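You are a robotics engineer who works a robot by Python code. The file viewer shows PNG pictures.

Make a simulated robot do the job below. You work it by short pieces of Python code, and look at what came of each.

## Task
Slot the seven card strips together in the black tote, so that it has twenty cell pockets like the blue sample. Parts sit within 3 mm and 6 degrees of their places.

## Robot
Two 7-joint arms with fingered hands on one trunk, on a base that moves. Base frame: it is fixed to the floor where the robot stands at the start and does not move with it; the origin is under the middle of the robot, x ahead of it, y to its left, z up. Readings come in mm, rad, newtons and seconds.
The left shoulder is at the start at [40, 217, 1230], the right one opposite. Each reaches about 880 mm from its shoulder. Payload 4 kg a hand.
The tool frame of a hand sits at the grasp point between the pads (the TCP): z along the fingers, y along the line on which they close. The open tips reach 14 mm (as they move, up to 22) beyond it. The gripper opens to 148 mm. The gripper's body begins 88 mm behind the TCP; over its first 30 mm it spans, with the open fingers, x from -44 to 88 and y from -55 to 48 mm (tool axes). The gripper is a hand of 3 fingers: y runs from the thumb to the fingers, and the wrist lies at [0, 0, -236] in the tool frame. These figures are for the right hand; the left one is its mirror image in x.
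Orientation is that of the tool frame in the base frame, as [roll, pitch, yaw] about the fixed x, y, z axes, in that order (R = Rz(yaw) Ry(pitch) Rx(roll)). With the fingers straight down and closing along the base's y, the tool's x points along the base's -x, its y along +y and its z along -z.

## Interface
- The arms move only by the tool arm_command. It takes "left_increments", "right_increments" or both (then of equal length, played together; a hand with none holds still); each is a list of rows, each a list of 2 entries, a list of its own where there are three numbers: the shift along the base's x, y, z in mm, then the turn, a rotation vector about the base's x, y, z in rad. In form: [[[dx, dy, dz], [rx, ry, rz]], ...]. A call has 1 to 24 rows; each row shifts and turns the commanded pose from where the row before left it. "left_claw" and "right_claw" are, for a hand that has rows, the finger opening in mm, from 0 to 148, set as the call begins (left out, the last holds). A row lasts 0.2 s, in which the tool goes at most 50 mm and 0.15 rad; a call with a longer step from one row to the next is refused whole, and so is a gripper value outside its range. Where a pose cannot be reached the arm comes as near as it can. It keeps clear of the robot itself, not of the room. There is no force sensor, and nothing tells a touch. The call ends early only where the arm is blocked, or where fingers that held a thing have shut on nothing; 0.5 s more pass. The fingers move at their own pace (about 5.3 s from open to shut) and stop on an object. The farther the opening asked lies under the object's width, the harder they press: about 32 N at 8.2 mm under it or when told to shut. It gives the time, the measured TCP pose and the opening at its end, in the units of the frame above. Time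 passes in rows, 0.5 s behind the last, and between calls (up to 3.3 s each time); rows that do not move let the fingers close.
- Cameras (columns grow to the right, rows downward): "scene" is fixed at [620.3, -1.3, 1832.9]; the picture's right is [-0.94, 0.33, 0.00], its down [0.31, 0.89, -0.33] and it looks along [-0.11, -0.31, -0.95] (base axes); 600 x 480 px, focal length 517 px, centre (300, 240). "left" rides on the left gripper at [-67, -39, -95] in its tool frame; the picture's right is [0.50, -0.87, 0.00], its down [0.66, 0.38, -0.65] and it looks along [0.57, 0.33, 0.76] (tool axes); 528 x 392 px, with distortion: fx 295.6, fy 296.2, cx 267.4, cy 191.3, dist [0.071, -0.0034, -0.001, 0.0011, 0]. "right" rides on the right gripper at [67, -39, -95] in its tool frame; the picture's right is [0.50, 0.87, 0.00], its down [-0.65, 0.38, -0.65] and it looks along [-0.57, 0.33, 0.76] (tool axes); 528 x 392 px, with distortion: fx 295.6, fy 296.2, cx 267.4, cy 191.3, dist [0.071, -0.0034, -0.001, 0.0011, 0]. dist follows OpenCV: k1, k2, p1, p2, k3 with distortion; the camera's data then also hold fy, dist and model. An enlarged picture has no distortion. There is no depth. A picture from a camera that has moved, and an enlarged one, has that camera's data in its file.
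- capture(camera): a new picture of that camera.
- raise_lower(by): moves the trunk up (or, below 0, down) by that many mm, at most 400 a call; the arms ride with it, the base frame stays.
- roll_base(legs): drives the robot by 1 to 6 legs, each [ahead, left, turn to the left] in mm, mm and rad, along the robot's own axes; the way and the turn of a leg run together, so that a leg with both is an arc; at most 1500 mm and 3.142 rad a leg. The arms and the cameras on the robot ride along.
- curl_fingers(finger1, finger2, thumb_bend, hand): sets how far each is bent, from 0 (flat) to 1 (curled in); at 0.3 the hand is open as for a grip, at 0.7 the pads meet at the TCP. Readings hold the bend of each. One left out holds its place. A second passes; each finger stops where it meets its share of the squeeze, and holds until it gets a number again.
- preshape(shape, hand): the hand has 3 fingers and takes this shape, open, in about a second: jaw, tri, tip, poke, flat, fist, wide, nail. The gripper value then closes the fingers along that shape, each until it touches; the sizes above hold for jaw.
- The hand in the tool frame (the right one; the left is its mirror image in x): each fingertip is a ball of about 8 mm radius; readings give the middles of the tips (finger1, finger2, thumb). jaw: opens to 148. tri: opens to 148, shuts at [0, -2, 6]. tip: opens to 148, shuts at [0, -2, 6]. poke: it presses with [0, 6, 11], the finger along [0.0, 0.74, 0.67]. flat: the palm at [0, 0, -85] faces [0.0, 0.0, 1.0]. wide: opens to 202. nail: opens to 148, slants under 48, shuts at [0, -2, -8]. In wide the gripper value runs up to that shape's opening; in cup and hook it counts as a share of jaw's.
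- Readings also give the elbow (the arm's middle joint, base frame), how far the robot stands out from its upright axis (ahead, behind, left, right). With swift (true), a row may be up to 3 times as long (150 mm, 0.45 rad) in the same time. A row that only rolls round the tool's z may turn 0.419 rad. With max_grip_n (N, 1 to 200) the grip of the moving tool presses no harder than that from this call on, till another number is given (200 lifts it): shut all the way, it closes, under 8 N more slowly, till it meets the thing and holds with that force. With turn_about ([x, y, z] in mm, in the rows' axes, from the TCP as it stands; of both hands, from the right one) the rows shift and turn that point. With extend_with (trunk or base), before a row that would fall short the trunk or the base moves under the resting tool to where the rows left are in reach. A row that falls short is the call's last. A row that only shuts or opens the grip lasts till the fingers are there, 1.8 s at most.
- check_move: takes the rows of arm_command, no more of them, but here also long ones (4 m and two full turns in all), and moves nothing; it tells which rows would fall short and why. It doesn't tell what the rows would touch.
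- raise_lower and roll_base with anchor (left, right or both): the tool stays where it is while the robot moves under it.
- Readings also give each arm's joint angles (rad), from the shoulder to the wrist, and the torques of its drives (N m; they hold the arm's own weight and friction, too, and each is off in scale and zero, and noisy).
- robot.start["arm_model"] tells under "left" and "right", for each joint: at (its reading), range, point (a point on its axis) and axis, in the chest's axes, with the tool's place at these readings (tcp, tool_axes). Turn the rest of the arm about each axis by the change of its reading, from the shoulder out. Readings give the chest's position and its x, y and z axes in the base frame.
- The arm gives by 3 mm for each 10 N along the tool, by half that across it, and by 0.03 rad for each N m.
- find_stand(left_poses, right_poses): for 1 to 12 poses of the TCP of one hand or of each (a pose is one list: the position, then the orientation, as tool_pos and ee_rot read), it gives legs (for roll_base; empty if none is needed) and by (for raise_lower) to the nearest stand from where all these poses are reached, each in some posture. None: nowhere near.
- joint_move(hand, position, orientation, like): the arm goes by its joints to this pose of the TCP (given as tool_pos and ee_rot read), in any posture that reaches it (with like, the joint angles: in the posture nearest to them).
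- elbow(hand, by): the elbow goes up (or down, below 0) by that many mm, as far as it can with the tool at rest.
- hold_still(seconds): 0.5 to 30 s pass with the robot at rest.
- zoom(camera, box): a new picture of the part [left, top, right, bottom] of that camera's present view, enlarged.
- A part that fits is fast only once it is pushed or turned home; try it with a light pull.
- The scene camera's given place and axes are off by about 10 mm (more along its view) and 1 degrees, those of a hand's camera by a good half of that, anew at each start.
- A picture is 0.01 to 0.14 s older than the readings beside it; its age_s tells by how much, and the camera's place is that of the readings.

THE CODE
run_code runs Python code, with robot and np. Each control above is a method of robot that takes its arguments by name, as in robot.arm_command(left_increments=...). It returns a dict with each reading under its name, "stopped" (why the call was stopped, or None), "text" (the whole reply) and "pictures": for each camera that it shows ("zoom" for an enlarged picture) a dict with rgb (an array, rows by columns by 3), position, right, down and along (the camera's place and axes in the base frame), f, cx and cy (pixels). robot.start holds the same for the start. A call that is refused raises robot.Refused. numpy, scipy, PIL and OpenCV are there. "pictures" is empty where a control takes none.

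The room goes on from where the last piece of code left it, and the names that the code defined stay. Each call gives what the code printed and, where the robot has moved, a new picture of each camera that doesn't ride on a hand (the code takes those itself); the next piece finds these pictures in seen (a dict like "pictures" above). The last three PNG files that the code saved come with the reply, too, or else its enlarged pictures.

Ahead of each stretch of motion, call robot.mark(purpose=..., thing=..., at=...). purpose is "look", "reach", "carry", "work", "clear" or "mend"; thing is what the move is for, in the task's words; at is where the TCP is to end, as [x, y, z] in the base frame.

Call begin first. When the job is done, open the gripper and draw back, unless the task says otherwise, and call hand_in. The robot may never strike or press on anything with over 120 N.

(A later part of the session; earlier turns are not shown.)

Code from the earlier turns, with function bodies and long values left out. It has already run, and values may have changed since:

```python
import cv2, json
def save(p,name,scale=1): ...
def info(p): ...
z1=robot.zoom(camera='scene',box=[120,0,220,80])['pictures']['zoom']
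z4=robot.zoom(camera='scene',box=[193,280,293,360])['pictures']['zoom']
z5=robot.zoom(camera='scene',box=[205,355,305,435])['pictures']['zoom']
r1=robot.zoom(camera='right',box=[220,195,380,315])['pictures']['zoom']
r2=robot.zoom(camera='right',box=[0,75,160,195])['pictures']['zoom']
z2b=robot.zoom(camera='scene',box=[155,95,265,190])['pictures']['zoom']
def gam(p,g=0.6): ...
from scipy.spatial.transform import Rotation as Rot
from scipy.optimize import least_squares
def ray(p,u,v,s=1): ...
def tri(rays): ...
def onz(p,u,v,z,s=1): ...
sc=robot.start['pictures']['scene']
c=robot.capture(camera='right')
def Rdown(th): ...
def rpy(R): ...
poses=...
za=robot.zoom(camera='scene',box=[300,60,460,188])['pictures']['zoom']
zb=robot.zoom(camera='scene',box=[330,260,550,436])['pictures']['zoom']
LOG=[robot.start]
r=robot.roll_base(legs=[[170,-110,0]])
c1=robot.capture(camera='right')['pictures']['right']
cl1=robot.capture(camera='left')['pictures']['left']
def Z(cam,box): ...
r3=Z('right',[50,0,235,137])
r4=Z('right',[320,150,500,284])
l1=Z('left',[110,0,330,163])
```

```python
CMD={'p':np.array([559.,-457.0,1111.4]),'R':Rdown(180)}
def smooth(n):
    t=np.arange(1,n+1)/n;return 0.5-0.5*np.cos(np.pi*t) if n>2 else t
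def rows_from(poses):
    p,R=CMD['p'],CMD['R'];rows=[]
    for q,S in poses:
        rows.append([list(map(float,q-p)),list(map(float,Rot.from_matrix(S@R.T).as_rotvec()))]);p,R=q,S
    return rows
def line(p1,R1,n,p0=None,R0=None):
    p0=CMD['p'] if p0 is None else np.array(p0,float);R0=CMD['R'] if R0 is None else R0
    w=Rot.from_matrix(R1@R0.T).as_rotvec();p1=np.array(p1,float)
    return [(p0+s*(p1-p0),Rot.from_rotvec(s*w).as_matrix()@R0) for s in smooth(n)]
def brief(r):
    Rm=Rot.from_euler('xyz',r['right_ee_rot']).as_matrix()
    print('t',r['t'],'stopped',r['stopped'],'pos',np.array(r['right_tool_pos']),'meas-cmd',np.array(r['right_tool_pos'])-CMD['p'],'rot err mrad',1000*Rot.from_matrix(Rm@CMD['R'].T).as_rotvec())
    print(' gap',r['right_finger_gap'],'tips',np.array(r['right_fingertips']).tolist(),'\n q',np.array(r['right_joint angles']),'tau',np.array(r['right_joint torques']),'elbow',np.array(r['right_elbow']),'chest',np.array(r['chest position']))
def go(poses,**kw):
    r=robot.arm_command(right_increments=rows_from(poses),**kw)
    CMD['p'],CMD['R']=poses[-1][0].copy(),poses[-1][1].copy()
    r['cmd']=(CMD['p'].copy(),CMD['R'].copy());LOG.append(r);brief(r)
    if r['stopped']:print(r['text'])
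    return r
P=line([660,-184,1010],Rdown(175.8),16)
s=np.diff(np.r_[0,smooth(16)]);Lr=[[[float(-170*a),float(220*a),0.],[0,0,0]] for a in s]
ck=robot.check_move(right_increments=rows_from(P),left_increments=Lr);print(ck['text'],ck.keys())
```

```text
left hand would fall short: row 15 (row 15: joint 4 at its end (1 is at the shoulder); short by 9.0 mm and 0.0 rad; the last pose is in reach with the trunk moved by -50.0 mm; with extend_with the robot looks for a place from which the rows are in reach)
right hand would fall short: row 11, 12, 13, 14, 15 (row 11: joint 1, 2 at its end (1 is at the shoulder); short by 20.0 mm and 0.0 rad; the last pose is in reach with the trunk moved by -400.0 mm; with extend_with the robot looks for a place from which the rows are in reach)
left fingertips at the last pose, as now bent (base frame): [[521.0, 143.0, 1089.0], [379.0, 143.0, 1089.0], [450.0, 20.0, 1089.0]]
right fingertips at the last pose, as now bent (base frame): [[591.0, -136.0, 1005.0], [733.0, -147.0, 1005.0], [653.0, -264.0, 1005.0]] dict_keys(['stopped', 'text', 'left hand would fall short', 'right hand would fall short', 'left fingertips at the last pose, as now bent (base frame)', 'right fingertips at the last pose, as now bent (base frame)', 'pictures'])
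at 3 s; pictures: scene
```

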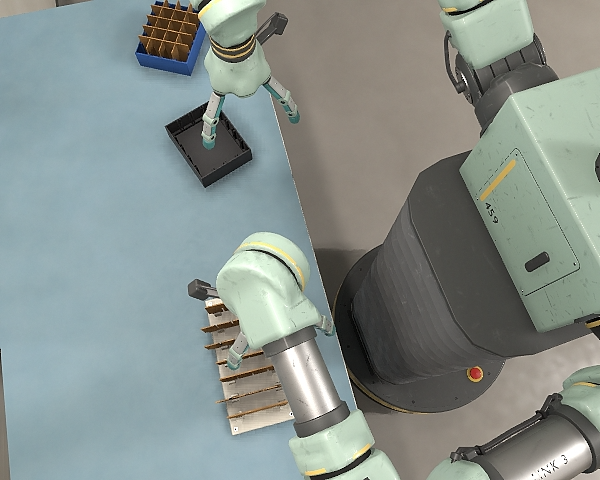

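```python
AM=robot.start['arm_model']
def fk(q,side='right',chest=None,axes=None,full=False):
    m=AM[side];T=np.eye(4);pts=[]
    for i in range(7):
        a=np.array(m['axis'][i]);a/=np.linalg.norm(a);p=np.array(m['point'][i]);pts.append(T[:3,:3]@p+T[:3,3])
        R=Rot.from_rotvec(a*(q[i]-m['at'][i])).as_matrix();A=np.eye(4);A[:3,:3]=R;A[:3,3]=p-R@p;T=T@A
    p=T[:3,:3]@np.array(m['tcp'])+T[:3,3];R=T[:3,:3]@np.array(m['tool_axes']).T
    C=np.eye(3) if axes is None else np.array(axes).T;c=np.array([174.6,-111,1229.4]) if chest is None else np.array(chest)
    if full:return c+C@p,C@R,[c+C@x for x in pts]
    return c+C@p,C@R
r=LOG[-1];print(fk(r['right_joint angles'],chest=r['chest position'],axes=r['chest axes']))
rg=np.array(AM['right']['range'])
def ik(p,R,q0,chest=None,w=0.3):
    def f(q):
        a,B=fk(q,chest=chest);return np.r_[a-p,300*Rot.from_matrix(B@R.T).as_rotvec(),w*(q-q0), 0.6*np.maximum(0,0.5-np.minimum(q-rg[:,0],rg[:,1]-q))]
    s=least_squares(f,np.clip(q0,rg[:,0]+1e-3,rg[:,1]-1e-3),bounds=(rg[:,0],rg[:,1]));return s.x,np.linalg.norm(s.fun[:6])
tg=[([660,-184,1010],176),([660,-184,940],176),([673,-34,940],176),([673,-34,1020],176),([618,-560,1020],285),([618,-560,940],285),([618,-560,940],105),([630,-600,940],195)]
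for q0 in ([1.74,0.21,1.46,1.69,2.1,-2.08,0.78],[1.74,0.21,1.46,1.69,-1.0,2.08,1.8],[2.2,0.21,1.46,1.69,-1.3,1.5,1.8],[2.2,0.21,-1.46,1.69,-1.3,1.5,1.8]):
    print('seed',q0);q=np.array(q0)
    for p,th in tg:
        q,e=ik(np.array(p),Rdown(th),q);print(p,th,q,round(e,2),fk(q,full=True)[2][3])
```

```text
(array([ 555.05, -456.13, 1114.2 ]), array([[-1., -0.,  0.],
       [-0.,  1.,  0.],
       [-0.,  0., -1.]]))
seed [1.74, 0.21, 1.46, 1.69, 2.1, -2.08, 0.78]
[660, -184, 1010] 176 [ 1.3   0.34 -1.12  1.71  2.37 -2.54  0.78] 0.0 [ 553.24 -423.73 1149.97]
[660, -184, 940] 176 [ 1.15  0.34 -1.13  1.69  2.12 -2.41  0.62] 0.0 [ 537.55 -423.33 1099.81]
[673, -34, 940] 176 [ 1.22 -0.05 -1.19  1.3   1.97 -2.32  0.57] 0.0 [ 554.64 -280.   1116.49]
[673, -34, 1020] 176 [ 1.42 -0.03 -1.25  1.31  2.21 -2.33  0.65] 0.0 [ 571.21 -285.28 1188.42]
[618, -560, 1020] 285 [ 0.98  1.11 -0.65  1.71  2.43 -2.6  -1.89] 0.0 [ 372.65 -644.35 1152.14]
[618, -560, 940] 285 [ 0.72  1.05 -0.52  1.7   2.12 -2.4  -2.11] 0.0 [ 359.07 -634.56 1102.  ]
[618, -560, 940] 105 [ 0.96  1.17 -0.91  1.7   2.06 -2.07  0.88] 0.0 [ 355.5  -652.37 1151.34]
[630, -600, 940] 195 [ 0.79  1.08 -0.58  1.55  2.05 -2.29 -0.75] 0.0 [ 359.72 -640.39 1117.88]
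seed [1.74, 0.21, 1.46, 1.69, -1.0, 2.08, 1.8]
[660, -184, 1010] 176 [ 2.04 -0.4   2.57  1.28  0.47  1.5   0.73] 113.15 [ 526.44 -198.02 1362.92]
[660, -184, 940] 176 [ 1.89 -0.4   2.57  1.25  0.58  1.35  0.76] 111.08 [ 542.72 -198.09 1313.88]
[673, -34, 940] 176 [ 1.46 -0.4   2.57  0.03  0.04  1.97  1.38] 106.84 [ 547.63 -198.31 1170.09]
[673, -34, 1020] 176 [ 1.62 -0.4   2.57  0.03 -0.03  2.19  1.27] 109.17 [ 552.91 -198.23 1223.24]
[618, -560, 1020] 285 [ 1.61  0.51  2.33  0.03 -0.1   2.37 -1.68] 136.51 [ 518.28 -522.99 1224.63]
[618, -560, 940] 285 [ 1.44  0.51  2.37  0.03  0.11  2.12 -1.53] 133.7 [ 513.67 -521.23 1171.13]
[618, -560, 940] 105 [ 1.14 -0.14  1.18  1.7   0.99  2.5   0.49] 0.0 [ 546.98 -303.91 1089.65]
[630, -600, 940] 195 [ 1.28 -0.06  1.36  1.55  1.1   2.18 -0.89] 0.0 [ 562.85 -332.08 1133.88]
seed [2.2, 0.21, 1.46, 1.69, -1.3, 1.5, 1.8]
[660, -184, 1010] 176 [ 2.04 -0.4   2.57  1.28  0.47  1.5   0.73] 113.15 [ 526.44 -198.02 1362.92]
[660, -184, 940] 176 [ 1.89 -0.4   2.57  1.25  0.58  1.35  0.76] 111.08 [ 542.72 -198.09 1313.88]
[673, -34, 940] 176 [ 1.46 -0.4   2.57  0.03  0.04  1.97  1.38] 106.84 [ 547.63 -198.31 1170.09]
[673, -34, 1020] 176 [ 1.62 -0.4   2.57  0.03 -0.03  2.19  1.27] 109.17 [ 552.91 -198.23 1223.24]
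[618, -560, 1020] 285 [ 1.61  0.51  2.33  0.03 -0.1   2.37 -1.68] 136.51 [ 518.28 -522.99 1224.64]
[618, -560, 940] 285 [ 1.44  0.51  2.37  0.03  0.11  2.12 -1.53] 133.7 [ 513.68 -521.21 1171.11]
[618, -560, 940] 105 [ 1.14 -0.14  1.18  1.7   0.99  2.5   0.49] 0.0 [ 546.98 -303.91 1089.66]
[630, -600, 940] 195 [ 1.28 -0.06  1.36  1.55  1.1   2.18 -0.89] 0.0 [ 562.85 -332.07 1133.89]
seed [2.2, 0.21, -1.46, 1.69, -1.3, 1.5, 1.8]
[660, -184, 1010] 176 [ 1.89  0.35 -2.    1.71 -1.72  1.46  2.46] 0.0 [ 547.75 -425.36 1330.41]
[660, -184, 940] 176 [ 1.75  0.34 -2.03  1.69 -1.82  1.37  2.54] 0.0 [ 559.33 -421.43 1283.03]
[673, -34, 940] 176 [ 1.67 -0.05 -1.93  1.3  -1.79  1.48  2.51] 0.0 [ 572.13 -281.04 1258.32]
[673, -34, 1020] 176 [ 1.8  -0.03 -1.86  1.31 -1.74  1.62  2.43] 0.0 [ 565.79 -286.83 1306.85]
[618, -560, 1020] 285 [ 2.05  1.19 -2.15  1.71 -1.94  1.71 -0.33] 0.0 [ 357.82 -655.38 1291.04]
[618, -560, 940] 285 [ 1.82  1.19 -2.09  1.7  -1.95  1.51 -0.23] 0.0 [ 367.99 -655.19 1256.12]
[618, -560, 940] 105 [ 2.11  1.07 -2.57  1.85 -1.88  1.19 -3.  ] 39.1 [ 383.88 -638.84 1307.24]
[630, -600, 940] 195 [ 1.45  0.61 -2.57  0.03 -2.86 -2.11 -1.71] 111.97 [ 513.   -521.84 1169.71]
at 3 s; pictures: none, as the robot has not moved
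```

```python
s=np.diff(np.r_[0,smooth(12)]);Lr=[[[float(-120*a),float(270*a),0.],[0,0,0]] for a in s]
ck=robot.check_move(left_increments=Lr);print(ck['text'])
if 'left hand would fall short' not in ck:
    robot.mark(purpose='clear',thing='left hand away from the card strips',at=[500,150,1094])
    r=robot.arm_command(left_increments=Lr,right_increments=[[[0,0,0],[0,0,0]]]*12,right_claw=18);LOG.append(r);print(r['text'])
    robot.mark(purpose='reach',thing='first long card strip',at=[660,-184,1025])
    r=robot.joint_move(hand='right',position=[660,-184,1025],orientation=list(map(float,rpy(Rdown(175.8)))),like=[1.89,0.35,-1.95,1.71,-1.72,1.5,2.45]);LOG.append(r)
    CMD['p']=np.array([660,-184,1025.]);CMD['R']=Rdown(175.8);r['cmd']=(CMD['p'].copy(),CMD['R'].copy());brief(r)
    c2=robot.capture(camera='right')['pictures']['right'];save(c2,'c.png',2)
```

```text
every row is in reach
left fingertips at the last pose, as now bent (base frame): [[571.0, 193.0, 1089.0], [429.0, 193.0, 1089.0], [501.0, 70.0, 1089.0]]
t: 6.3
left_tool_pos: [501.2, 151.8, 1094.0]
left_ee_rot: [3.141, -0.001, -3.141]
left_finger_gap: 148.0
left_shape: jaw
left_bend: [0.3, 0.3, 0.3]
left_fingertips: [[-70.6, 40.7, 5.3], [70.8, 41.0, 6.4], [0.0, -82.1, 6.7]]
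left_joint angles: [1.782, 1.058, -1.41, 2.367, -1.998, 2.154, -0.974]
left_joint torques: [12.83, -1.53, 4.41, -3.44, 0.14, 0.3, 0.28]
left_elbow: [411.1, 411.2, 1276.2]
right_tool_pos: [557.1, -454.6, 1112.3]
right_ee_rot: [3.139, -0.001, -3.141]
right_finger_gap: 17.7
right_shape: jaw
right_bend: [0.65, 0.65, 0.65]
right_fingertips: [[14.7, 7.8, 5.2], [-13.4, 8.5, 6.2], [0.7, -18.0, 5.9]]
right_joint angles: [-0.36, 2.37, 0.246, 2.07, -1.309, 1.255, 1.812]
right_joint torques: [10.42, 7.56, 3.54, -2.69, 0.07, 0.12, -0.11]
right_elbow: [328.0, -575.7, 1468.5]
left joints allow a turn about the tool's z of: [2.094, -4.363]
right joints allow a turn about the tool's z of: [1.222, -4.712]
trunk travel left (down, up): [-400.0, 105.0]
robot x, y, heading: [168.4, -107.8, -0.001]
stands out: [444.0, 276.0, 586.0, 546.0]
chest position: [173.3, -108.7, 1228.7]
chest axes: [[1.0, 0.0001, -0.0033], [-0.0001, 1.0, 0.0], [0.0033, 0.0, 1.0]]
Traceback (most recent call last):
  File "code10", line 7, in <module>
    r=robot.joint_move(hand='right',position=[660,-184,1025],orientation=list(map(float,rpy(Rdown(175.8)))),like=[1.89,0.35,-1.95,1.71,-1.72,1.5,2.45]);LOG.append(r)
Refused: it found no way there; nothing moved
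at 6 s; pictures: scene
```

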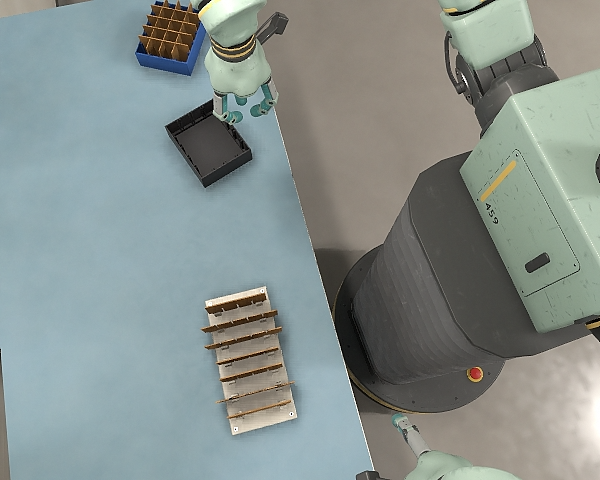

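```python
qa=np.array(LOG[-1]['right_joint angles']);pa=fk(qa)[0]
def ik3(p,R,q0,q3):
    def f(q):
        a,B=fk(q);return np.r_[a-p,300*Rot.from_matrix(B@R.T).as_rotvec(),100*(q[2]-q3)]
    s=least_squares(f,np.clip(q0,rg[:,0]+1e-3,rg[:,1]-1e-3),bounds=(rg[:,0],rg[:,1]));return s.x,np.linalg.norm(s.fun[:6])
for p in ([660,-184,1025],[620,-300,1060],[557,-455,1112],[560,-520,1080],[520,-560,1080]):
    p=np.array(p,float)
    for q3 in (-1.3,-1.6,-1.9):
        qb,e=ik3(p,Rdown(176),np.array([1.89,0.6,q3,1.71,-1.72,1.5,2.0]),q3)
        T=np.array([fk(qa+t*(qb-qa))[0] for t in np.linspace(0,1,21)])
        d=p-pa;tt=np.clip((T-pa)@d/(d@d),0,1);dev=np.linalg.norm(T-pa-tt[:,None]*d,axis=1)
        print(p,qb,round(e,1),'dev',dev.max().round(),T[dev.argmax()].round(),'minz',T[:,2].min().round())
f1=Z('scene',[200,70,290,142]);save(f1,'a.png',2)
c2=robot.capture(camera='right')['pictures']['right'];save(c2,'c.png',2);print(info(c2))
```

```text
[ 660. -184. 1025.] [ 1.45  0.38 -1.3   1.7  -2.47  2.27  2.11] 0.0 dev 153.0 [ 561. -475.  962.] minz 951.0
[ 660. -184. 1025.] [ 1.65  0.41 -1.6   1.7  -2.1   1.9   2.32] 0.0 dev 136.0 [ 559. -473.  980.] minz 964.0
[ 660. -184. 1025.] [ 1.86  0.37 -1.9   1.7  -1.79  1.58  2.43] 0.0 dev 123.0 [ 559. -472.  994.] minz 974.0
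[ 620. -300. 1060.] [ 1.53  0.72 -1.3   1.95 -2.33  2.28  2.05] 0.0 dev 127.0 [ 501. -547. 1048.] minz 1002.0
[ 620. -300. 1060.] [ 1.74  0.74 -1.6   1.95 -2.06  1.96  2.21] 0.0 dev 117.0 [ 504. -545. 1061.] minz 1005.0
[ 620. -300. 1060.] [ 1.96  0.71 -1.9   1.95 -1.83  1.68  2.3 ] 0.0 dev 109.0 [ 508. -544. 1072.] minz 1007.0
[ 557. -455. 1112.] [ 1.68  1.17 -1.3   2.06 -2.25  2.39  1.67] 0.0 dev 144.0 [ 473. -573. 1100.] minz 1063.0
[ 557. -455. 1112.] [ 1.91  1.18 -1.6   2.06 -2.09  2.2   1.78] 0.0 dev 142.0 [ 472. -569. 1094.] minz 1058.0
[ 557. -455. 1112.] [ 2.15  1.16 -1.9   2.06 -1.95  2.02  1.84] 0.0 dev 139.0 [ 475. -568. 1098.] minz 1051.0
[ 560. -520. 1080.] [ 1.58  1.3  -1.3   1.98 -2.3   2.31  1.49] 0.0 dev 120.0 [ 472. -601. 1095.] minz 1052.0
[ 560. -520. 1080.] [ 1.83  1.3  -1.6   1.98 -2.18  2.17  1.57] 0.0 dev 121.0 [ 471. -599. 1099.] minz 1044.0
[ 560. -520. 1080.] [ 2.07  1.29 -1.9   1.98 -2.07  2.04  1.63] 0.0 dev 121.0 [ 467. -597. 1090.] minz 1035.0
[ 520. -560. 1080.] [ 1.59  1.45 -1.3   2.03 -2.28  2.31  1.39] 0.0 dev 85.0 [ 457. -612. 1101.] minz 1064.0
[ 520. -560. 1080.] [ 1.86  1.46 -1.6   2.03 -2.23  2.24  1.42] 0.0 dev 90.0 [ 451. -614. 1103.] minz 1055.0
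[ 520. -560. 1080.] [ 2.13  1.45 -1.9   2.03 -2.17  2.18  1.46] 0.0 dev 93.0 [ 445. -614. 1093.] minz 1045.0
{'position': array([ 491.3, -496.2, 1207.5]), 'right': array([-0.5 ,  0.87,  0.  ]), 'down': array([0.66, 0.38, 0.65]), 'along': array([ 0.57,  0.33, -0.76]), 'f': 295.6, 'cx': 267.4, 'cy': 191.3, 'fy': 296.2, 'dist': array([ 0.07, -0.  , -0.  ,  0.  ,  0.  ]), 'model': 'radial', 'age_s': 0.076}
at 6 s; pictures: a.png, c.png
```

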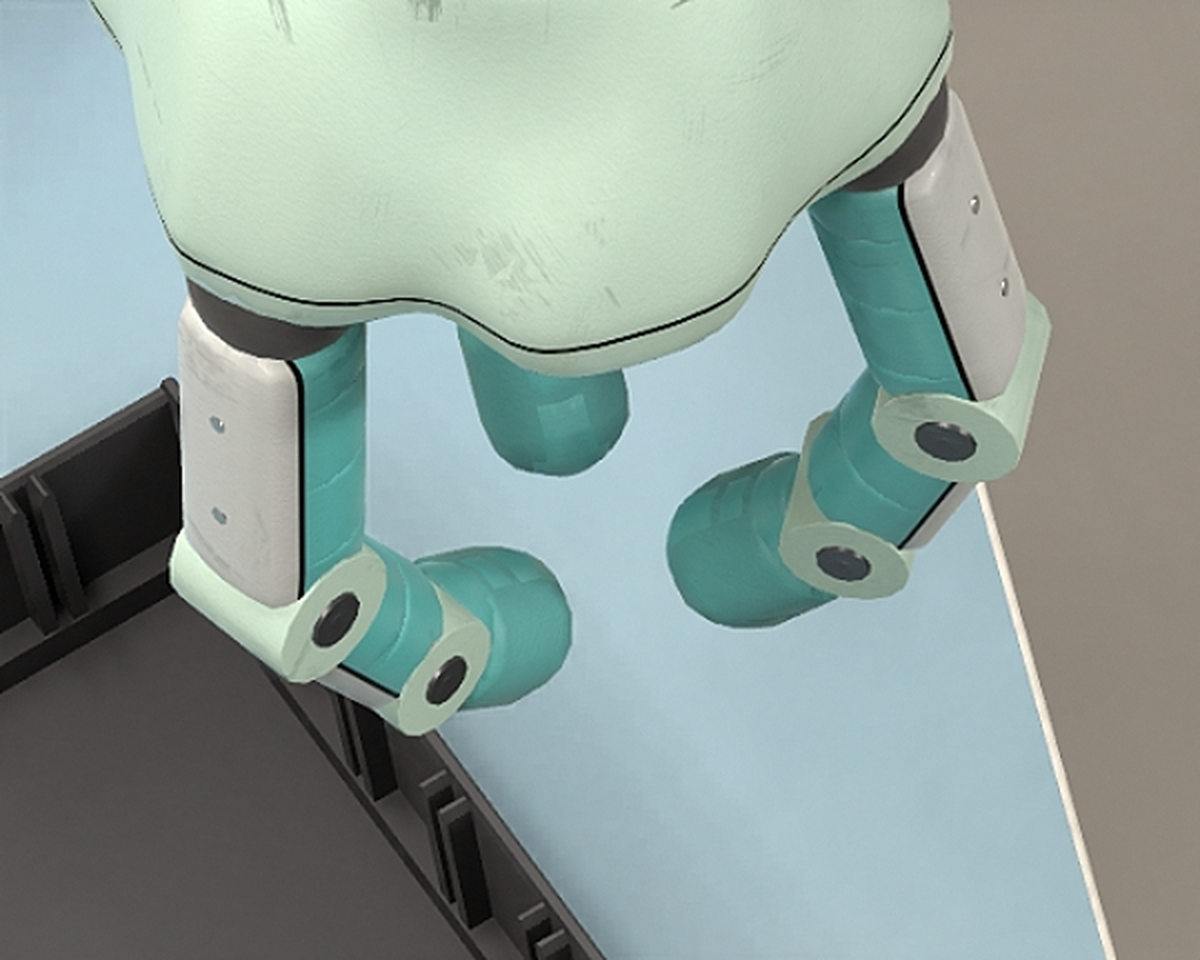

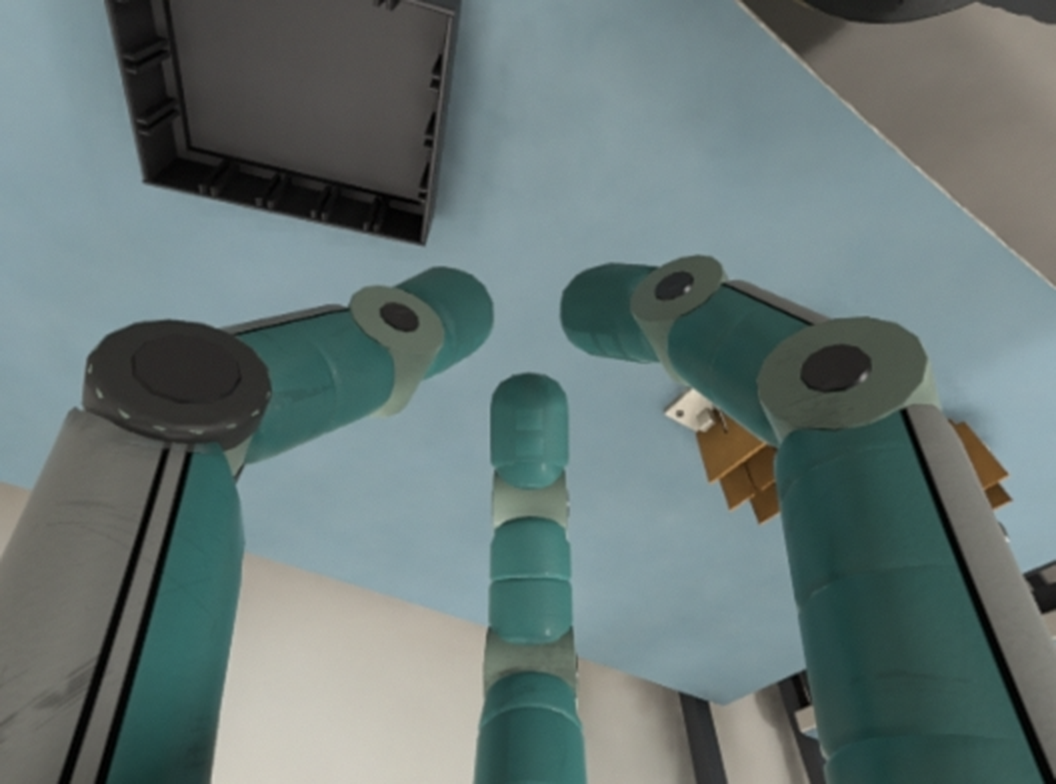

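```python
p=np.array([660,-184,1020.])
robot.mark(purpose='reach',thing='first long card strip',at=p.tolist())
for q3 in (-2.1,-2.3):
    qb,e=ik3(p,Rdown(175.8),np.array([1.89,0.4,q3,1.71,-1.72,1.5,2.4]),q3)
    T=np.array([fk(qa+t*(qb-qa))[0] for t in np.linspace(0,1,21)]);print(qb,e,T[T[:,2].argmin()],T[-5:].round().tolist())
    try:
        r=robot.joint_move(hand='right',position=p.tolist(),orientation=list(map(float,rpy(Rdown(175.8)))),like=qb.tolist());LOG.append(r)
    except robot.Refused as ex:
        print(ex);continue
    CMD['p']=p.copy();CMD['R']=Rdown(175.8);r['cmd']=(CMD['p'].copy(),CMD['R'].copy());brief(r);print(r['text'])
    c3=robot.capture(camera='right')['pictures']['right'];save(c3,'c.png',2);print(info(c3))
    break
```

```text
[ 1.98  0.32 -2.1   1.7  -1.59  1.36  2.46] 3.608276806016135e-13 [ 600.97 -329.01  976.53] [[619.0, -201.0, 988.0], [624.0, -185.0, 992.0], [632.0, -177.0, 997.0], [644.0, -177.0, 1006.0], [660.0, -184.0, 1020.0]]
it found no way there; nothing moved
[ 2.1   0.23 -2.3   1.7  -1.36  1.16  2.44] 2.9426351994206795e-13 [ 595.94 -330.92  982.95] [[608.0, -168.0, 990.0], [613.0, -159.0, 992.0], [623.0, -159.0, 995.0], [639.0, -167.0, 1003.0], [660.0, -184.0, 1020.0]]
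it found no way there; nothing moved
at 6 s; pictures: scene
```

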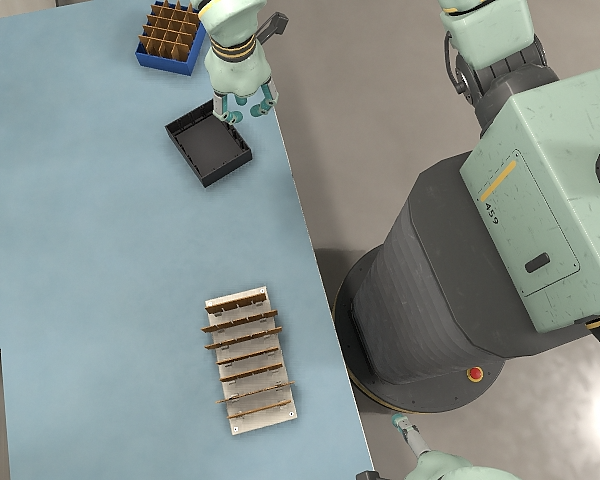

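```python
done=False
for p in ([640,-260,1030],[620,-330,1030],[600,-400,1030],[580,-460,1030],[560,-520,1030]):
    p=np.array(p,float)
    for q3 in (-1.9,-1.5):
        qb,e=ik3(p,Rdown(175.8),np.array([1.89,0.7,q3,1.71,-1.72,1.5,2.2]),q3)
        F=[fk(qa+t*(qb-qa)) for t in np.linspace(0,1,21)];T=np.array([f[0] for f in F]);tilt=max(np.degrees(np.arccos(min(1,-f[1][2,2]))) for f in F)
        print(p,qb,T[T[:,2].argmin()],round(tilt))
        robot.mark(purpose='reach',thing='first long card strip',at=p.tolist())
        try:
            r=robot.joint_move(hand='right',position=p.tolist(),orientation=list(map(float,rpy(Rdown(175.8)))),like=qb.tolist());LOG.append(r)
        except robot.Refused as ex:
            print(ex);continue
        CMD['p']=p.copy();CMD['R']=Rdown(175.8);r['cmd']=(CMD['p'].copy(),CMD['R'].copy());brief(r);print(r['text'])
        c3=robot.capture(camera='right')['pictures']['right'];save(c3,'c.png',2);print(info(c3))
        done=True;break
    if done:break
```

```text
[ 640. -260. 1030.] [ 1.88  0.59 -1.9   1.87 -1.85  1.62  2.37] [ 578.82 -370.77  983.3 ] 35
it found no way there; nothing moved
[ 640. -260. 1030.] [ 1.6   0.62 -1.5   1.87 -2.19  2.02  2.22] [ 578.99 -392.24  977.04] 27
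t 11.0 stopped None pos [ 640.7 -260.8 1029.5] meas-cmd [ 0.7 -0.8 -0.5] rot err mrad [-1.51  1.11 -0.29]
 gap 17.5 tips [[14.7, 7.8, 5.2], [-13.4, 8.5, 6.2], [0.7, -18.0, 5.9]] 
 q [ 1.6   0.62 -1.48  1.88 -2.21  2.05  2.22] tau [17.47 -0.82  5.45  0.51  0.01  0.06 -0.02] elbow [ 523.5 -513.9 1238.6] chest [ 173.4 -108.2 1227.9]
t: 11.0
left_tool_pos: [500.8, 153.7, 1092.8]
left_ee_rot: [-3.14, -0.001, -3.141]
left_finger_gap: 148.0
left_shape: jaw
left_bend: [0.3, 0.3, 0.3]
left_fingertips: [[-70.6, 40.7, 5.3], [70.8, 41.0, 6.4], [0.0, -82.1, 6.7]]
left_joint angles: [1.785, 1.061, -1.408, 2.372, -1.995, 2.155, -0.974]
left_joint torques: [11.96, -1.53, 4.12, -3.2, 0.1, 0.2, 0.28]
left_elbow: [407.6, 407.3, 1274.2]
right_tool_pos: [640.7, -260.8, 1029.5]
right_ee_rot: [-3.14, -0.001, 3.068]
right_finger_gap: 17.5
right_shape: jaw
right_bend: [0.65, 0.65, 0.65]
right_fingertips: [[14.7, 7.8, 5.2], [-13.4, 8.5, 6.2], [0.7, -18.0, 5.9]]
right_joint angles: [1.599, 0.621, -1.48, 1.881, -2.206, 2.047, 2.222]
right_joint torques: [17.47, -0.82, 5.45, 0.51, 0.01, 0.06, -0.02]
right_elbow: [523.5, -513.9, 1238.6]
trunk travel left (down, up): [-400.0, 105.0]
robot x, y, heading: [168.4, -107.8, -0.001]
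stands out: [530.0, 276.0, 588.0, 468.0]
chest position: [173.4, -108.2, 1227.9]
chest axes: [[1.0, 0.0001, -0.0042], [-0.0001, 1.0, -0.0006], [0.0042, 0.0006, 1.0]]
{'position': array([ 570.9, -293.6, 1124.4]), 'right': array([-0.44,  0.9 ,  0.  ]), 'down': array([0.68, 0.33, 0.65]), 'along': array([ 0.59,  0.28, -0.76]), 'f': 295.6, 'cx': 267.4, 'cy': 191.3, 'fy': 296.2, 'dist': array([ 0.07, -0.  , -0.  ,  0.  ,  0.  ]), 'model': 'radial', 'age_s': 0.088}
at 11 s; pictures: scene, c.png
```

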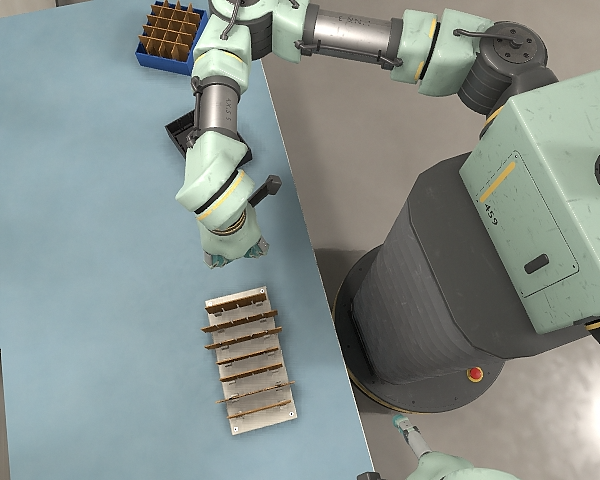

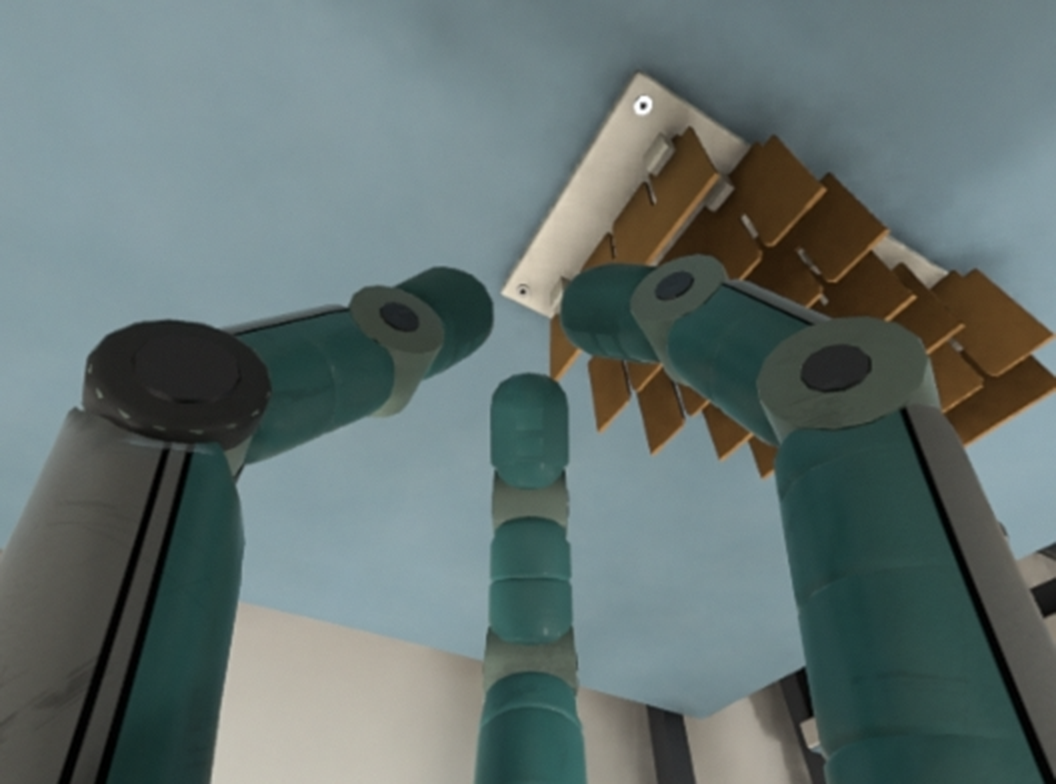

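```python
r5=Z('right',[290,25,460,151]);r6=Z('right',[240,120,400,239]);r7=Z('right',[400,105,528,200])
save(r5,'a.png',2);save(r6,'b.png',2);save(r7,'c.png',2)
for p in (r5,r6,r7):print(p['rgb'].shape,p['f'],p['cx'],p['cy'])
s3=Z('scene',[185,200,285,280])
import time
```

```text
(393, 528, 3) 942.1 -68.8 516.8
(393, 528, 3) 981.2 92.6 234.8
(393, 528, 3) 1249.3 -534.3 356.2
at 11 s; pictures: a.png, b.png, c.png
```

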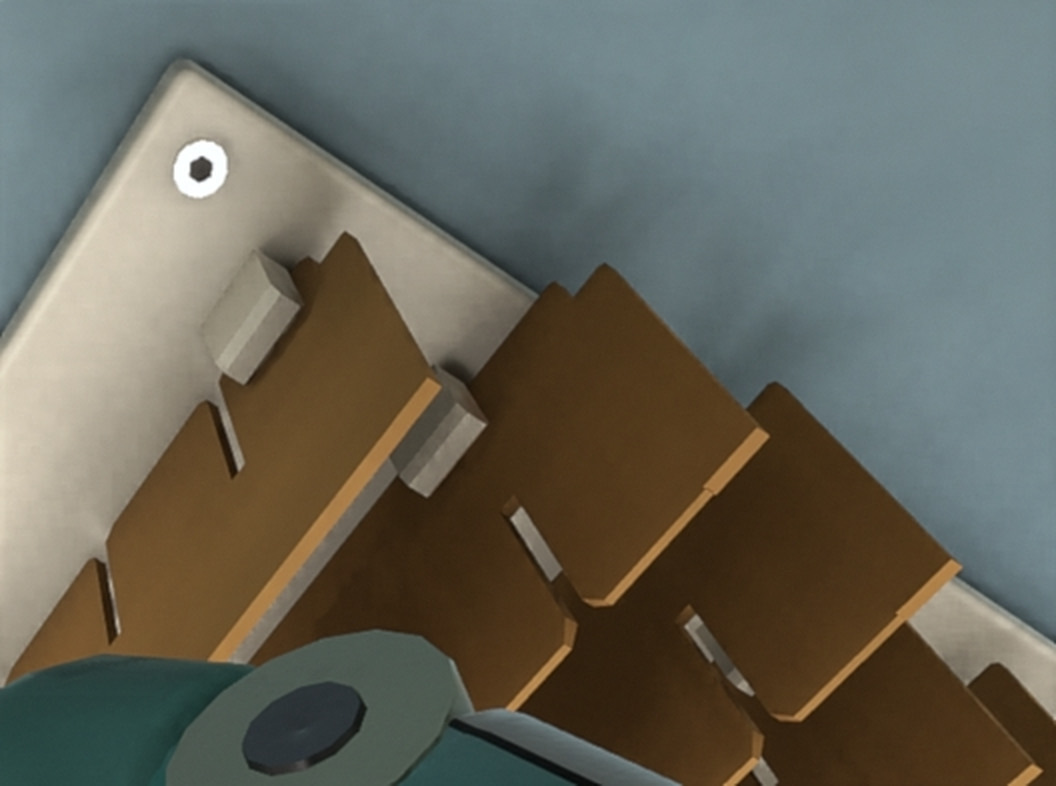

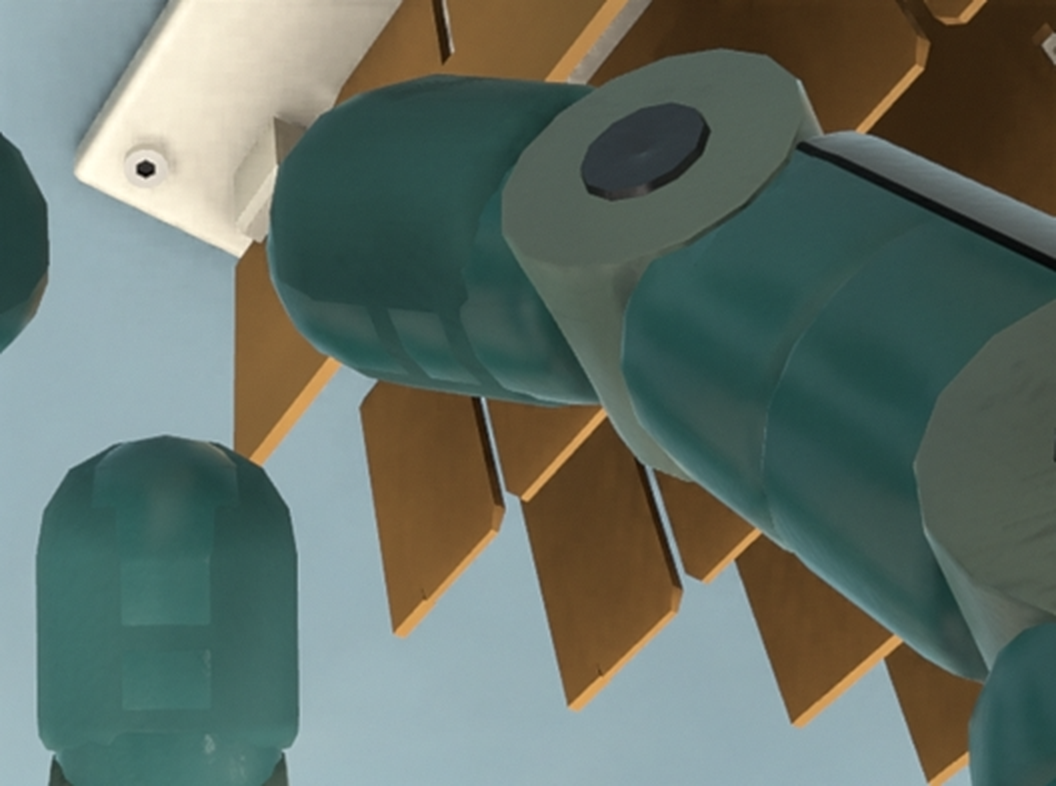

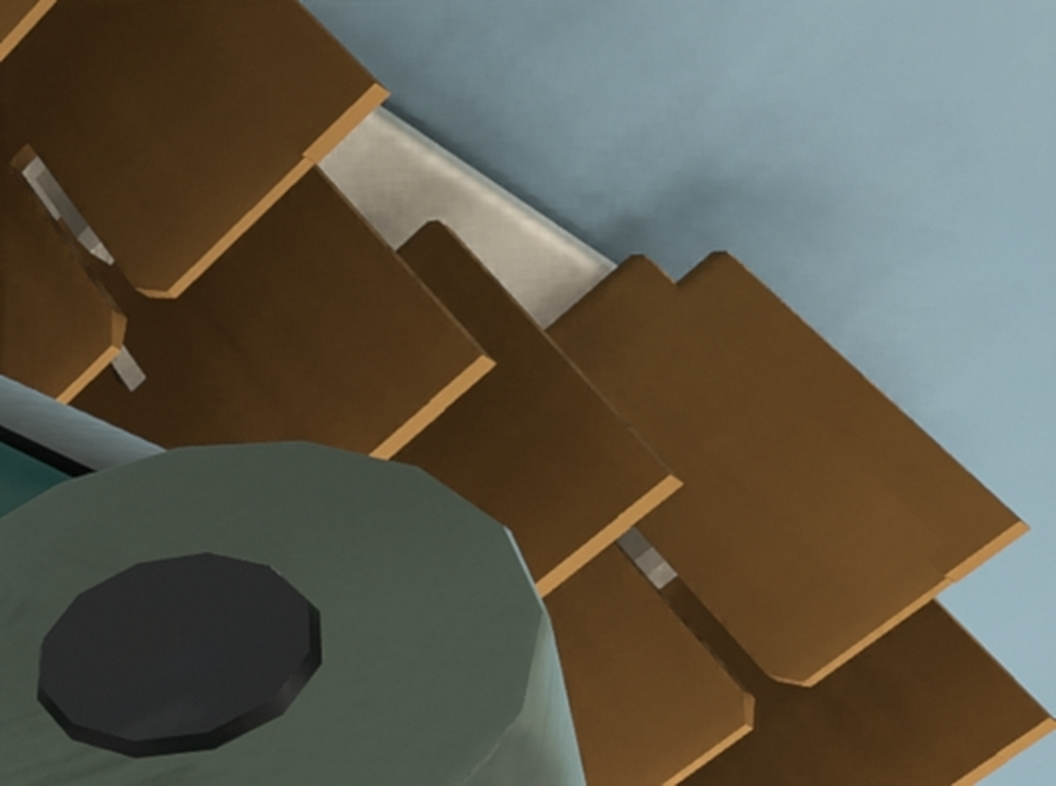

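```python
PV={};PRI={}
def par(n,v,sig):
    PV[n]=np.atleast_1d(np.array(v,float)).copy();PRI[n]=(PV[n].copy(),np.broadcast_to(np.array(sig,float),PV[n].shape).copy())
def rv(w): return cv2.Rodrigues(np.array(w,float)*1e-3)[0]
def orth(M):
    U,_,V=np.linalg.svd(M);return U@V
def Rz(d): return Rot.from_euler('z',d,degrees=True).as_matrix()
SC0=(np.array(sc['position']),orth(np.c_[sc['right'],sc['down'],sc['along']]))
al=np.array([-0.567,0.3274,0.7558]);ri=np.array([.5,.8660,0]);HC0=(np.array([67,-38.7,-95.]),orth(np.c_[ri,np.cross(al,ri),al]))
par('scene',[0]*6,[12,12,20,20,20,20]);par('hand',[0]*6,[6,6,8,12,12,12])
FR={}   # frames: name -> (parent, p0, R0)
def frame(n,p,R,sig,parent=None):
    FR[n]=(parent,np.array(p,float),np.array(R,float));par(n,[0]*6,sig)
def pose(n):
    pa_,p,R=FR[n];d=PV[n];p=p+d[:3];R=rv(d[3:])@R
    if pa_ is None:return p,R
    q,S=pose(pa_);return q+S@p,S@R
def campose(v):
    if v['cam']=='scene':
        d=PV['scene'];return SC0[0]+d[:3],rv(d[3:])@SC0[1]
    if v['cam']=='free': return pose(v['tool'])
    d=PV['hand'];q,S=pose(v['tool']);return q+S@(HC0[0]+d[:3]),S@rv(d[3:])@HC0[1]
def proj(v,X,cp=None):
    o,R=campose(v) if cp is None else cp;c=(np.asarray(X)-o)@R;p=v['pic']
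    return c[...,:2]/c[...,2:3]*p['f']+np.array([p['cx'],p['cy']])
V={}
def view(n,pic,cam,tool=None,objs=()): V[n]=dict(pic=pic,cam=cam,tool=tool,objs=list(objs),pts=[],edges={});return V[n]
# shapes
par('strip',[134,107,57,2.2,27,6,5,2.8,28.5,2],[10,10,10,1,3,3,3,1,5,1])  # LL LS H t pitch nw nh sw sd ch
par('tote',[113,141,41,2.2,5,2.2,3,6.5,8,3,38],[10,10,10,1,2,1,1,3,4,3,5]) # W L H tw rd rt gg lw lz fz ribz
def box(x0,x1,y0,y1,z0,z1): return [[min(x0,x1),min(y0,y1),min(z0,z1)],[max(x0,x1),max(y0,y1),max(z0,z1)]]
def geom(kind):
    LL,LS,H,t,pt,nw,nh,sw,sd,ch=PV['strip'];E=[];B=[]
    if kind in 'LS':
        L=(LL if kind=='L' else LS)/2;xs=(np.arange(4)-1.5)*pt if kind=='L' else (np.arange(3)-1)*pt
        seg=[]
        for s in(-1,1):
            seg+=[((s*L,0),(s*L,-H+nh)),((s*L,-H+nh),(s*(L-nw),-H+nh)),((s*(L-nw),-H+nh),(s*(L-nw),-H))]
            B.append(box(s*L,s*(L-nw-.3),-t/2,t/2,-H+nh,0))
        b=[-(L-nw)]+[x+s*sw/2 for x in xs for s in(-1,1)]+[L-nw]
        for i in range(0,len(b),2):B.append(box(b[i],b[i+1],-t/2,t/2,-H,0))
        if kind=='L':
            B.append(box(-(L-nw),L-nw,-t/2,t/2,-H,-sd))
            seg+=[((-L,0),(-L+7,0)),((L,0),(L-7,0)),((-(L-nw),-H),(L-nw,-H))]
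            for x in xs: seg+=[((x-sw/2,-4),(x-sw/2,-sd)),((x+sw/2,-4),(x+sw/2,-sd)),((x-sw/2,-sd),(x+sw/2,-sd))]
        else:
            B.append(box(-(L-nw),L-nw,-t/2,t/2,-H+sd,0))
            seg+=[((-L,0),(L,0))]
            for i in range(0,len(b),2):seg+=[((b[i]+ch+.5,-H),(b[i+1]-ch-.5,-H))]
            for x in xs: seg+=[((x-sw/2,-H+4),(x-sw/2,-H+sd)),((x+sw/2,-H+4),(x+sw/2,-H+sd)),((x-sw/2,-H+sd),(x+sw/2,-H+sd))]
        for y in(-t/2,t/2):
            E+=[[[a[0],y,a[1]],[c[0],y,c[1]]] for a,c in seg]
        for s in(-1,1):E.append([[s*L,-t/2,0],[s*L,t/2,0]])
        if kind=='L':
            tt=PV['tt'][0]/2;b[0]=-L+9-ch;b[-1]=L-9+ch
            for i in range(0,len(b),2):
                for y in(-tt,tt):E.append([[b[i]+ch+.5,y,0],[b[i+1]-ch-.5,y,0]])
    else:
        W,L,Ht,tw,rd,rt,gg,lw,lz,fz,rz=PV['tote'];w=W/2;l=L/2
        def rect(a,b,z,m=0):
            return [[[-a+m,s*b,z],[a-m,s*b,z]] for s in(-1,1)]+[[[s*a,-b+m,z],[s*a,b-m,z]] for s in(-1,1)]
        E+=rect(w,l,Ht,3)+rect(w-tw,l-tw,Ht,2)+rect(w,l,0,2)+rect(w-tw,l-tw,lz)+rect(w-tw-lw,l-tw-lw,lz)+rect(w-tw-lw,l-tw-lw,fz)
        for s in(-1,1):
            for u in(-1,1):E.append([[s*w,u*l,4],[s*w,u*l,Ht-2]]);E.append([[s*(w-tw),u*(l-tw),lz],[s*(w-tw),u*(l-tw),Ht-2]])
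            B+=[box(s*w,s*(w-tw),-l,l,0,Ht),box(-w,w,s*l,s*(l-tw),0,Ht),box(s*w,s*(w-tw-lw),-l,l,0,lz),box(-w,w,s*l,s*(l-tw-lw),0,lz)]
            for u in(-1,1):
                for x in (np.arange(3)-1)*pt:
                    B.append(box(x+u*gg/2,x+u*(gg/2+rt),s*(l-tw+.5),s*(l-tw-rd),lz-1,rz))
                    for xx in(x+u*gg/2,x+u*(gg/2+rt)):E.append([[xx,s*(l-tw-rd),lz+1],[xx,s*(l-tw-rd),rz-4]])
                for y in (np.arange(4)-1.5)*pt:
                    B.append(box(s*(w-tw+.5),s*(w-tw-rd),y+u*gg/2,y+u*(gg/2+rt),lz-1,rz))
                    for yy in(y+u*gg/2,y+u*(gg/2+rt)):E.append([[s*(w-tw-rd),yy,lz+1],[s*(w-tw-rd),yy,rz-4]])
        B.append(box(-w,w,-l,l,0,fz))
    return np.array(E,float),np.array(B,float)
par('tt',[1.2],[.5])
KIND={}
def lpt(o,k):
    if callable(k):return k()
    if isinstance(k,str):
        L=PV['strip'][0 if KIND[o]=='L' else 1]/2;return np.array([-L if k=='n' else L,0,0])
    return np.array(k,float)
def resid(vs,split=False):
    G={};out={}
    for n in vs:
        v=V[n];cp=campose(v);rr=[]
        for o,k,uv,sg in v['pts']:
            p,R=pose(o);rr.append((proj(v,p+R@lpt(o,k),cp)-uv)/sg)
        for o,(idx,uv,sg) in v['edges'].items():
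            if not len(idx):continue
            kd=KIND[o]
            if kd not in G:G[kd]=geom(kd)[0]
            p,R=pose(o);e=proj(v,G[kd]@R.T+p,cp)[idx];d=e[:,1]-e[:,0];d/=np.linalg.norm(d,axis=1)[:,None];a=uv-e[:,0]
            x=(a[:,1]*d[:,0]-a[:,0]*d[:,1]);c=0.7
            rr.append(x if split else np.sign(x)*c*np.sqrt(np.log1p((x/c)**2))/sg)
        out[n]=np.concatenate(rr) if rr else np.zeros(0)
    return out if split else np.concatenate(list(out.values()))
EXTRA=[]
def solve(vs,free,extra=None,nfev=25):
    sz=[len(PV[n]) for n in free];ix=np.r_[0,np.cumsum(sz)]
    def put(x):
        for i,n in enumerate(free):PV[n]=x[ix[i]:ix[i+1]].copy()
    def f(x):
        put(x);return np.concatenate([resid(vs)]+[(PV[n]-PRI[n][0])/PRI[n][1] for n in free]+([np.array(extra())] if extra else []))
    def jac(x):
        f0=f(x);J=np.empty((len(f0),len(x)))
        for i in range(len(x)):
            y=x.copy();y[i]+=1e-4;J[:,i]=(f(y)-f0)/1e-4
        return J
    s=least_squares(f,np.concatenate([PV[n] for n in free]),jac=jac,method='lm',max_nfev=nfev,ftol=1e-5);put(s.x)
    sd=np.sqrt(np.diag(np.linalg.inv(s.jac.T@s.jac)));return {n:sd[ix[i]:ix[i+1]] for i,n in enumerate(free)}
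frame('W',[0,0,0],np.eye(3),1)
SG=[.6,.6,.6,1.5,1.5,1.5]
frame('t0',[390.0,-347.3,1111.4],Rot.from_euler('xyz',[3.139,-0.001,-3.141]).as_matrix(),SG)
frame('t1',[558.3,-456.3,1112.0],Rot.from_euler('xyz',[3.139,-0.001,-3.141]).as_matrix(),SG)
frame('t2',[640.4,-260.2,1029.6],Rot.from_euler('xyz',[-3.14,-0.001,3.068]).as_matrix(),SG)
ys=[-218,-184,-153,-122,-95,-61,-34];kinds='SLLSSLS'
for i in range(7):
    frame(f's{i+1}',[657+2.6*i,ys[i],940],Rz(-4.2),[30,30,30,100,20,50]);KIND[f's{i+1}']=kinds[i]
frame('T',[617,-560,880],Rz(15),[30,30,30,.1,.1,100]);KIND['T']='T'
frame('rack',[666,-125,884],Rz(-4.2),[30,30,30,.1,.1,100]);par('scr',[49.5,111.5],[5,5])
RK=[f's{i}' for i in range(1,8)]
view('z4',z4,'scene',objs=RK);view('z5',z5,'scene',objs=RK);view('z2b',z2b,'scene',objs=['T'])
view('r1',r1,'hand','t0',RK);view('r2',r2,'hand','t0',['T']);view('r3',r3,'hand','t1',['T']);view('r4',r4,'hand','t1',RK)
for n,p in(('r5',r5),('r6',r6),('r7',r7)):view(n,p,'hand','t2',RK)
def scr(a,b):return lambda:np.array([a*PV['scr'][0],b*PV['scr'][1],0])
def tc(a,b,c):return lambda:np.array([a*PV['tote'][0]/2,b*PV['tote'][1]/2,c*PV['tote'][2]])
def pt(n,o,k,u,v,sg=1.0):V[n]['pts'].append((o,k,np.array([u,v])/2,sg))
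for a in [('r1',-1,-1,307,110),('r1',1,-1,98,331),('r1',-1,1,971,428),('z4',-1,-1,830,132),('z4',1,-1,205,287),('z5',-1,1,1038,708),('z5',1,1,370,888),('r4',-1,-1,435,83),('r4',1,-1,143,336),('r5',-1,-1,201,169),('r6',1,-1,145,169)]:pt(a[0],'rack',scr(a[1],a[2]),a[3],a[4],.5)
for a in [('r1',1,'n',385,321),('z4',1,'n',863,153),('r1',1,'f',134,550),('z4',1,'f',140,332),('r1',2,'n',548,344),('z4',2,'n',1010,358),('z4',2,'f',93,589),('r1',3,'n',656,393),('z4',3,'n',1060,566),('z4',3,'f',136,802),('r1',4,'n',718,467),('z4',4,'n',1021,805),('r1',4,'f',448,665),('z5',4,'f',129,97),('r1',5,'n',802,504),('z5',5,'n',921,96),('r1',5,'f',529,695),('z5',5,'f',169,293),('r1',6,'n',946,524),('z5',6,'n',1076,320),('r1',6,'f',596,752),('z5',6,'f',123,571),('r1',7,'n',983,582),('z5',7,'n',1030,545),('r1',7,'f',701,758),('z5',7,'f',261,751),
 ('r4',1,'n',595,268),('r4',1,'f',229,539),('r4',2,'n',750,295),('r4',2,'f',290,616),('r4',3,'n',835,353),('r4',3,'f',371,657),('r4',4,'n',862,441),('r4',4,'f',493,670),('r4',5,'f',560,704),('r4',6,'f',599,767),('r4',7,'f',702,774),
 ('r5',1,'n',434,382),('r5',2,'n',764,431),('r5',3,'n',957,564),('r5',4,'n',1036,768),('r6',2,'f',398,635),('r6',3,'f',572,709),('r6',4,'f',795,725),('r7',3,'n',383,89),('r7',4,'n',490,359),('r7',5,'n',677,479),('r7',6,'n',1025,524)]:pt(a[0],f's{a[1]}',*a[2:])
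for a in [('r2',-1,1,1,458,205),('r2',1,1,1,553,730),('r2',-1,1,0,568,98),('r2',1,1,0,640,605),('z2b',-1,1,1,1013,551),('z2b',1,1,1,519,848),('z2b',-1,1,0,1028,647),('z2b',1,1,0,551,939),('z2b',-1,-1,1,629,33),('z2b',1,-1,1,140,314),('r3',1,-1,1,122,526),('r3',1,1,1,922,696),('r3',-1,1,1,1013,29)]:pt(a[0],'T',tc(*a[1:4]),a[4],a[5],1.5)
def ex():
    o=[]
    for n in RK:
        p,R=pose(n);o+=[R[2,0]/0.001,(p[2]-pose('s1')[0][2])/0.15]
    return o
VS=list(V);FREE=['scene','hand','t0','t1','t2','strip','tote','rack','scr','T']+RK
t0=time.time();sd=solve(VS,FREE,ex);print(time.time()-t0)
def show(names,sd=None):
    for n in names:
        if n in FR:
            p,R=pose(n);print(n,p,Rot.from_matrix(R).as_euler('xyz',degrees=True),'d',PV[n],'sd',sd[n] if sd and n in sd else '')
        else:print(n,PV[n],'sd',sd[n] if sd and n in sd else '')
show(FREE,sd)
for n,x in resid(VS,True).items():print(n,len(x),np.sqrt(np.mean(x**2)).round(2))
```

```text
0.8405179977416992
scene [ 5.06  0.1  13.99 21.8   4.58  5.43] sd [5.29 5.13 6.55 2.61 2.88 3.08]
hand [ 5.87 -3.68 -6.1  -1.71  5.47 10.83] sd [4.56 4.56 5.97 1.65 1.74 3.03]
t0 [ 390.18 -347.63 1110.94] [ 179.9    -0.01 -179.97] d [ 0.18 -0.33 -0.46 -0.89 -0.82 -0.13] sd [0.52 0.53 0.47 1.18 1.26 1.13]
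t1 [ 558.03 -456.23 1111.96] [ 179.83   -0.06 -179.99] d [-0.27  0.07 -0.04  0.37 -0.01 -0.33] sd [0.49 0.49 0.46 1.2  1.28 1.07]
t2 [ 640.46 -259.98 1030.14] [-179.94   -0.11  175.8 ] d [0.06 0.22 0.54 0.63 0.85 0.29] sd [0.54 0.53 0.46 1.3  1.31 1.14]
strip [138.48 110.53  57.     2.2   27.     6.     5.     2.8   28.5    2.  ] sd [ 0.48  0.39 10.    1.    3.    3.    3.    1.    5.    1.  ]
tote [116.55 145.82  42.7    2.2    5.     2.2    3.     6.5    8.     3.    38.  ] sd [0.49 0.66 0.71 1.   2.   1.   1.   3.   4.   3.   5.  ]
rack [ 673.64 -112.39  868.39] [-0.   -0.   -4.75] d [  7.64  12.61 -15.61  -0.     0.    -9.63] sd [4.67 4.71 6.02 0.1  0.1  3.1 ]
scr [ 50.97 115.81] sd [0.17 0.38]
T [ 621.42 -556.97  859.59] [-0.   -0.   15.67] d [  4.42   3.03 -20.41   0.    -0.    11.78] sd [4.47 4.44 6.06 0.1  0.1  3.57]
s1 [ 665.34 -209.95  928.54] [ 0.02  0.01 -4.8 ] d [  8.34   8.05 -11.46   0.32   0.17 -10.42] sd [ 4.58  4.6   5.99 93.07  7.37  4.14]
s2 [ 668.26 -174.41  928.54] [ 0.01  0.   -4.77] d [  8.66   9.59 -11.46   0.12   0.06  -9.89] sd [ 4.6   4.63  5.99 93.12  7.35  3.65]
s3 [ 670.98 -142.63  928.57] [ 0.01  0.01 -4.81] d [  8.78  10.37 -11.43   0.24   0.12 -10.67] sd [ 4.63  4.66  6.   93.05  7.38  3.64]
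s4 [ 673.61 -110.6   928.52] [ 0.    0.   -4.81] d [  8.81  11.4  -11.48   0.08   0.04 -10.64] sd [ 4.66  4.69  6.   93.06  7.38  3.92]
s5 [675.94 -82.52 928.55] [ 0.    0.   -4.66] d [  8.54  12.48 -11.45   0.06   0.03  -8.05] sd [ 4.68  4.73  6.   93.26  7.28  4.2 ]
s6 [678.92 -47.02 928.53] [-0.01 -0.   -4.76] d [  8.92  13.98 -11.47  -0.14  -0.07  -9.83] sd [ 4.72  4.77  6.   93.12  7.35  3.86]
s7 [681.2  -18.86 928.53] [-0.   -0.   -4.72] d [  8.6   15.14 -11.47  -0.04  -0.02  -9.  ] sd [ 4.75  4.81  6.   93.19  7.31  4.39]
z4 18 0.31
z5 18 0.27
z2b 12 0.49
r1 30 0.5
r2 8 0.53
r3 6 0.28
r4 26 0.33
r5 10 0.42
r6 8 0.4
r7 8 0.29
at 11 s; pictures: none, as the robot has not moved
```

```python
g1=Z('right',[165,110,375,266]);g2=Z('right',[30,130,190,249]);g3=Z('right',[340,125,500,244])
save(g1,'a.png',2);save(g2,'b.png',2);save(g3,'c.png',2)
for p in (g1,g2,g3,f1,s3):print(p['rgb'].shape,p['f'],p['cx'],p['cy'])
```

```text
(393, 528, 3) 749.8 257.8 204.3
(393, 528, 3) 984.6 772.4 202.1
(393, 528, 3) 985.9 -228.2 218.5
(480, 600, 3) 3449.2 666.7 1133.3
(480, 600, 3) 3104.3 690.0 240.0
at 11 s; pictures: a.png, b.png, c.png
```

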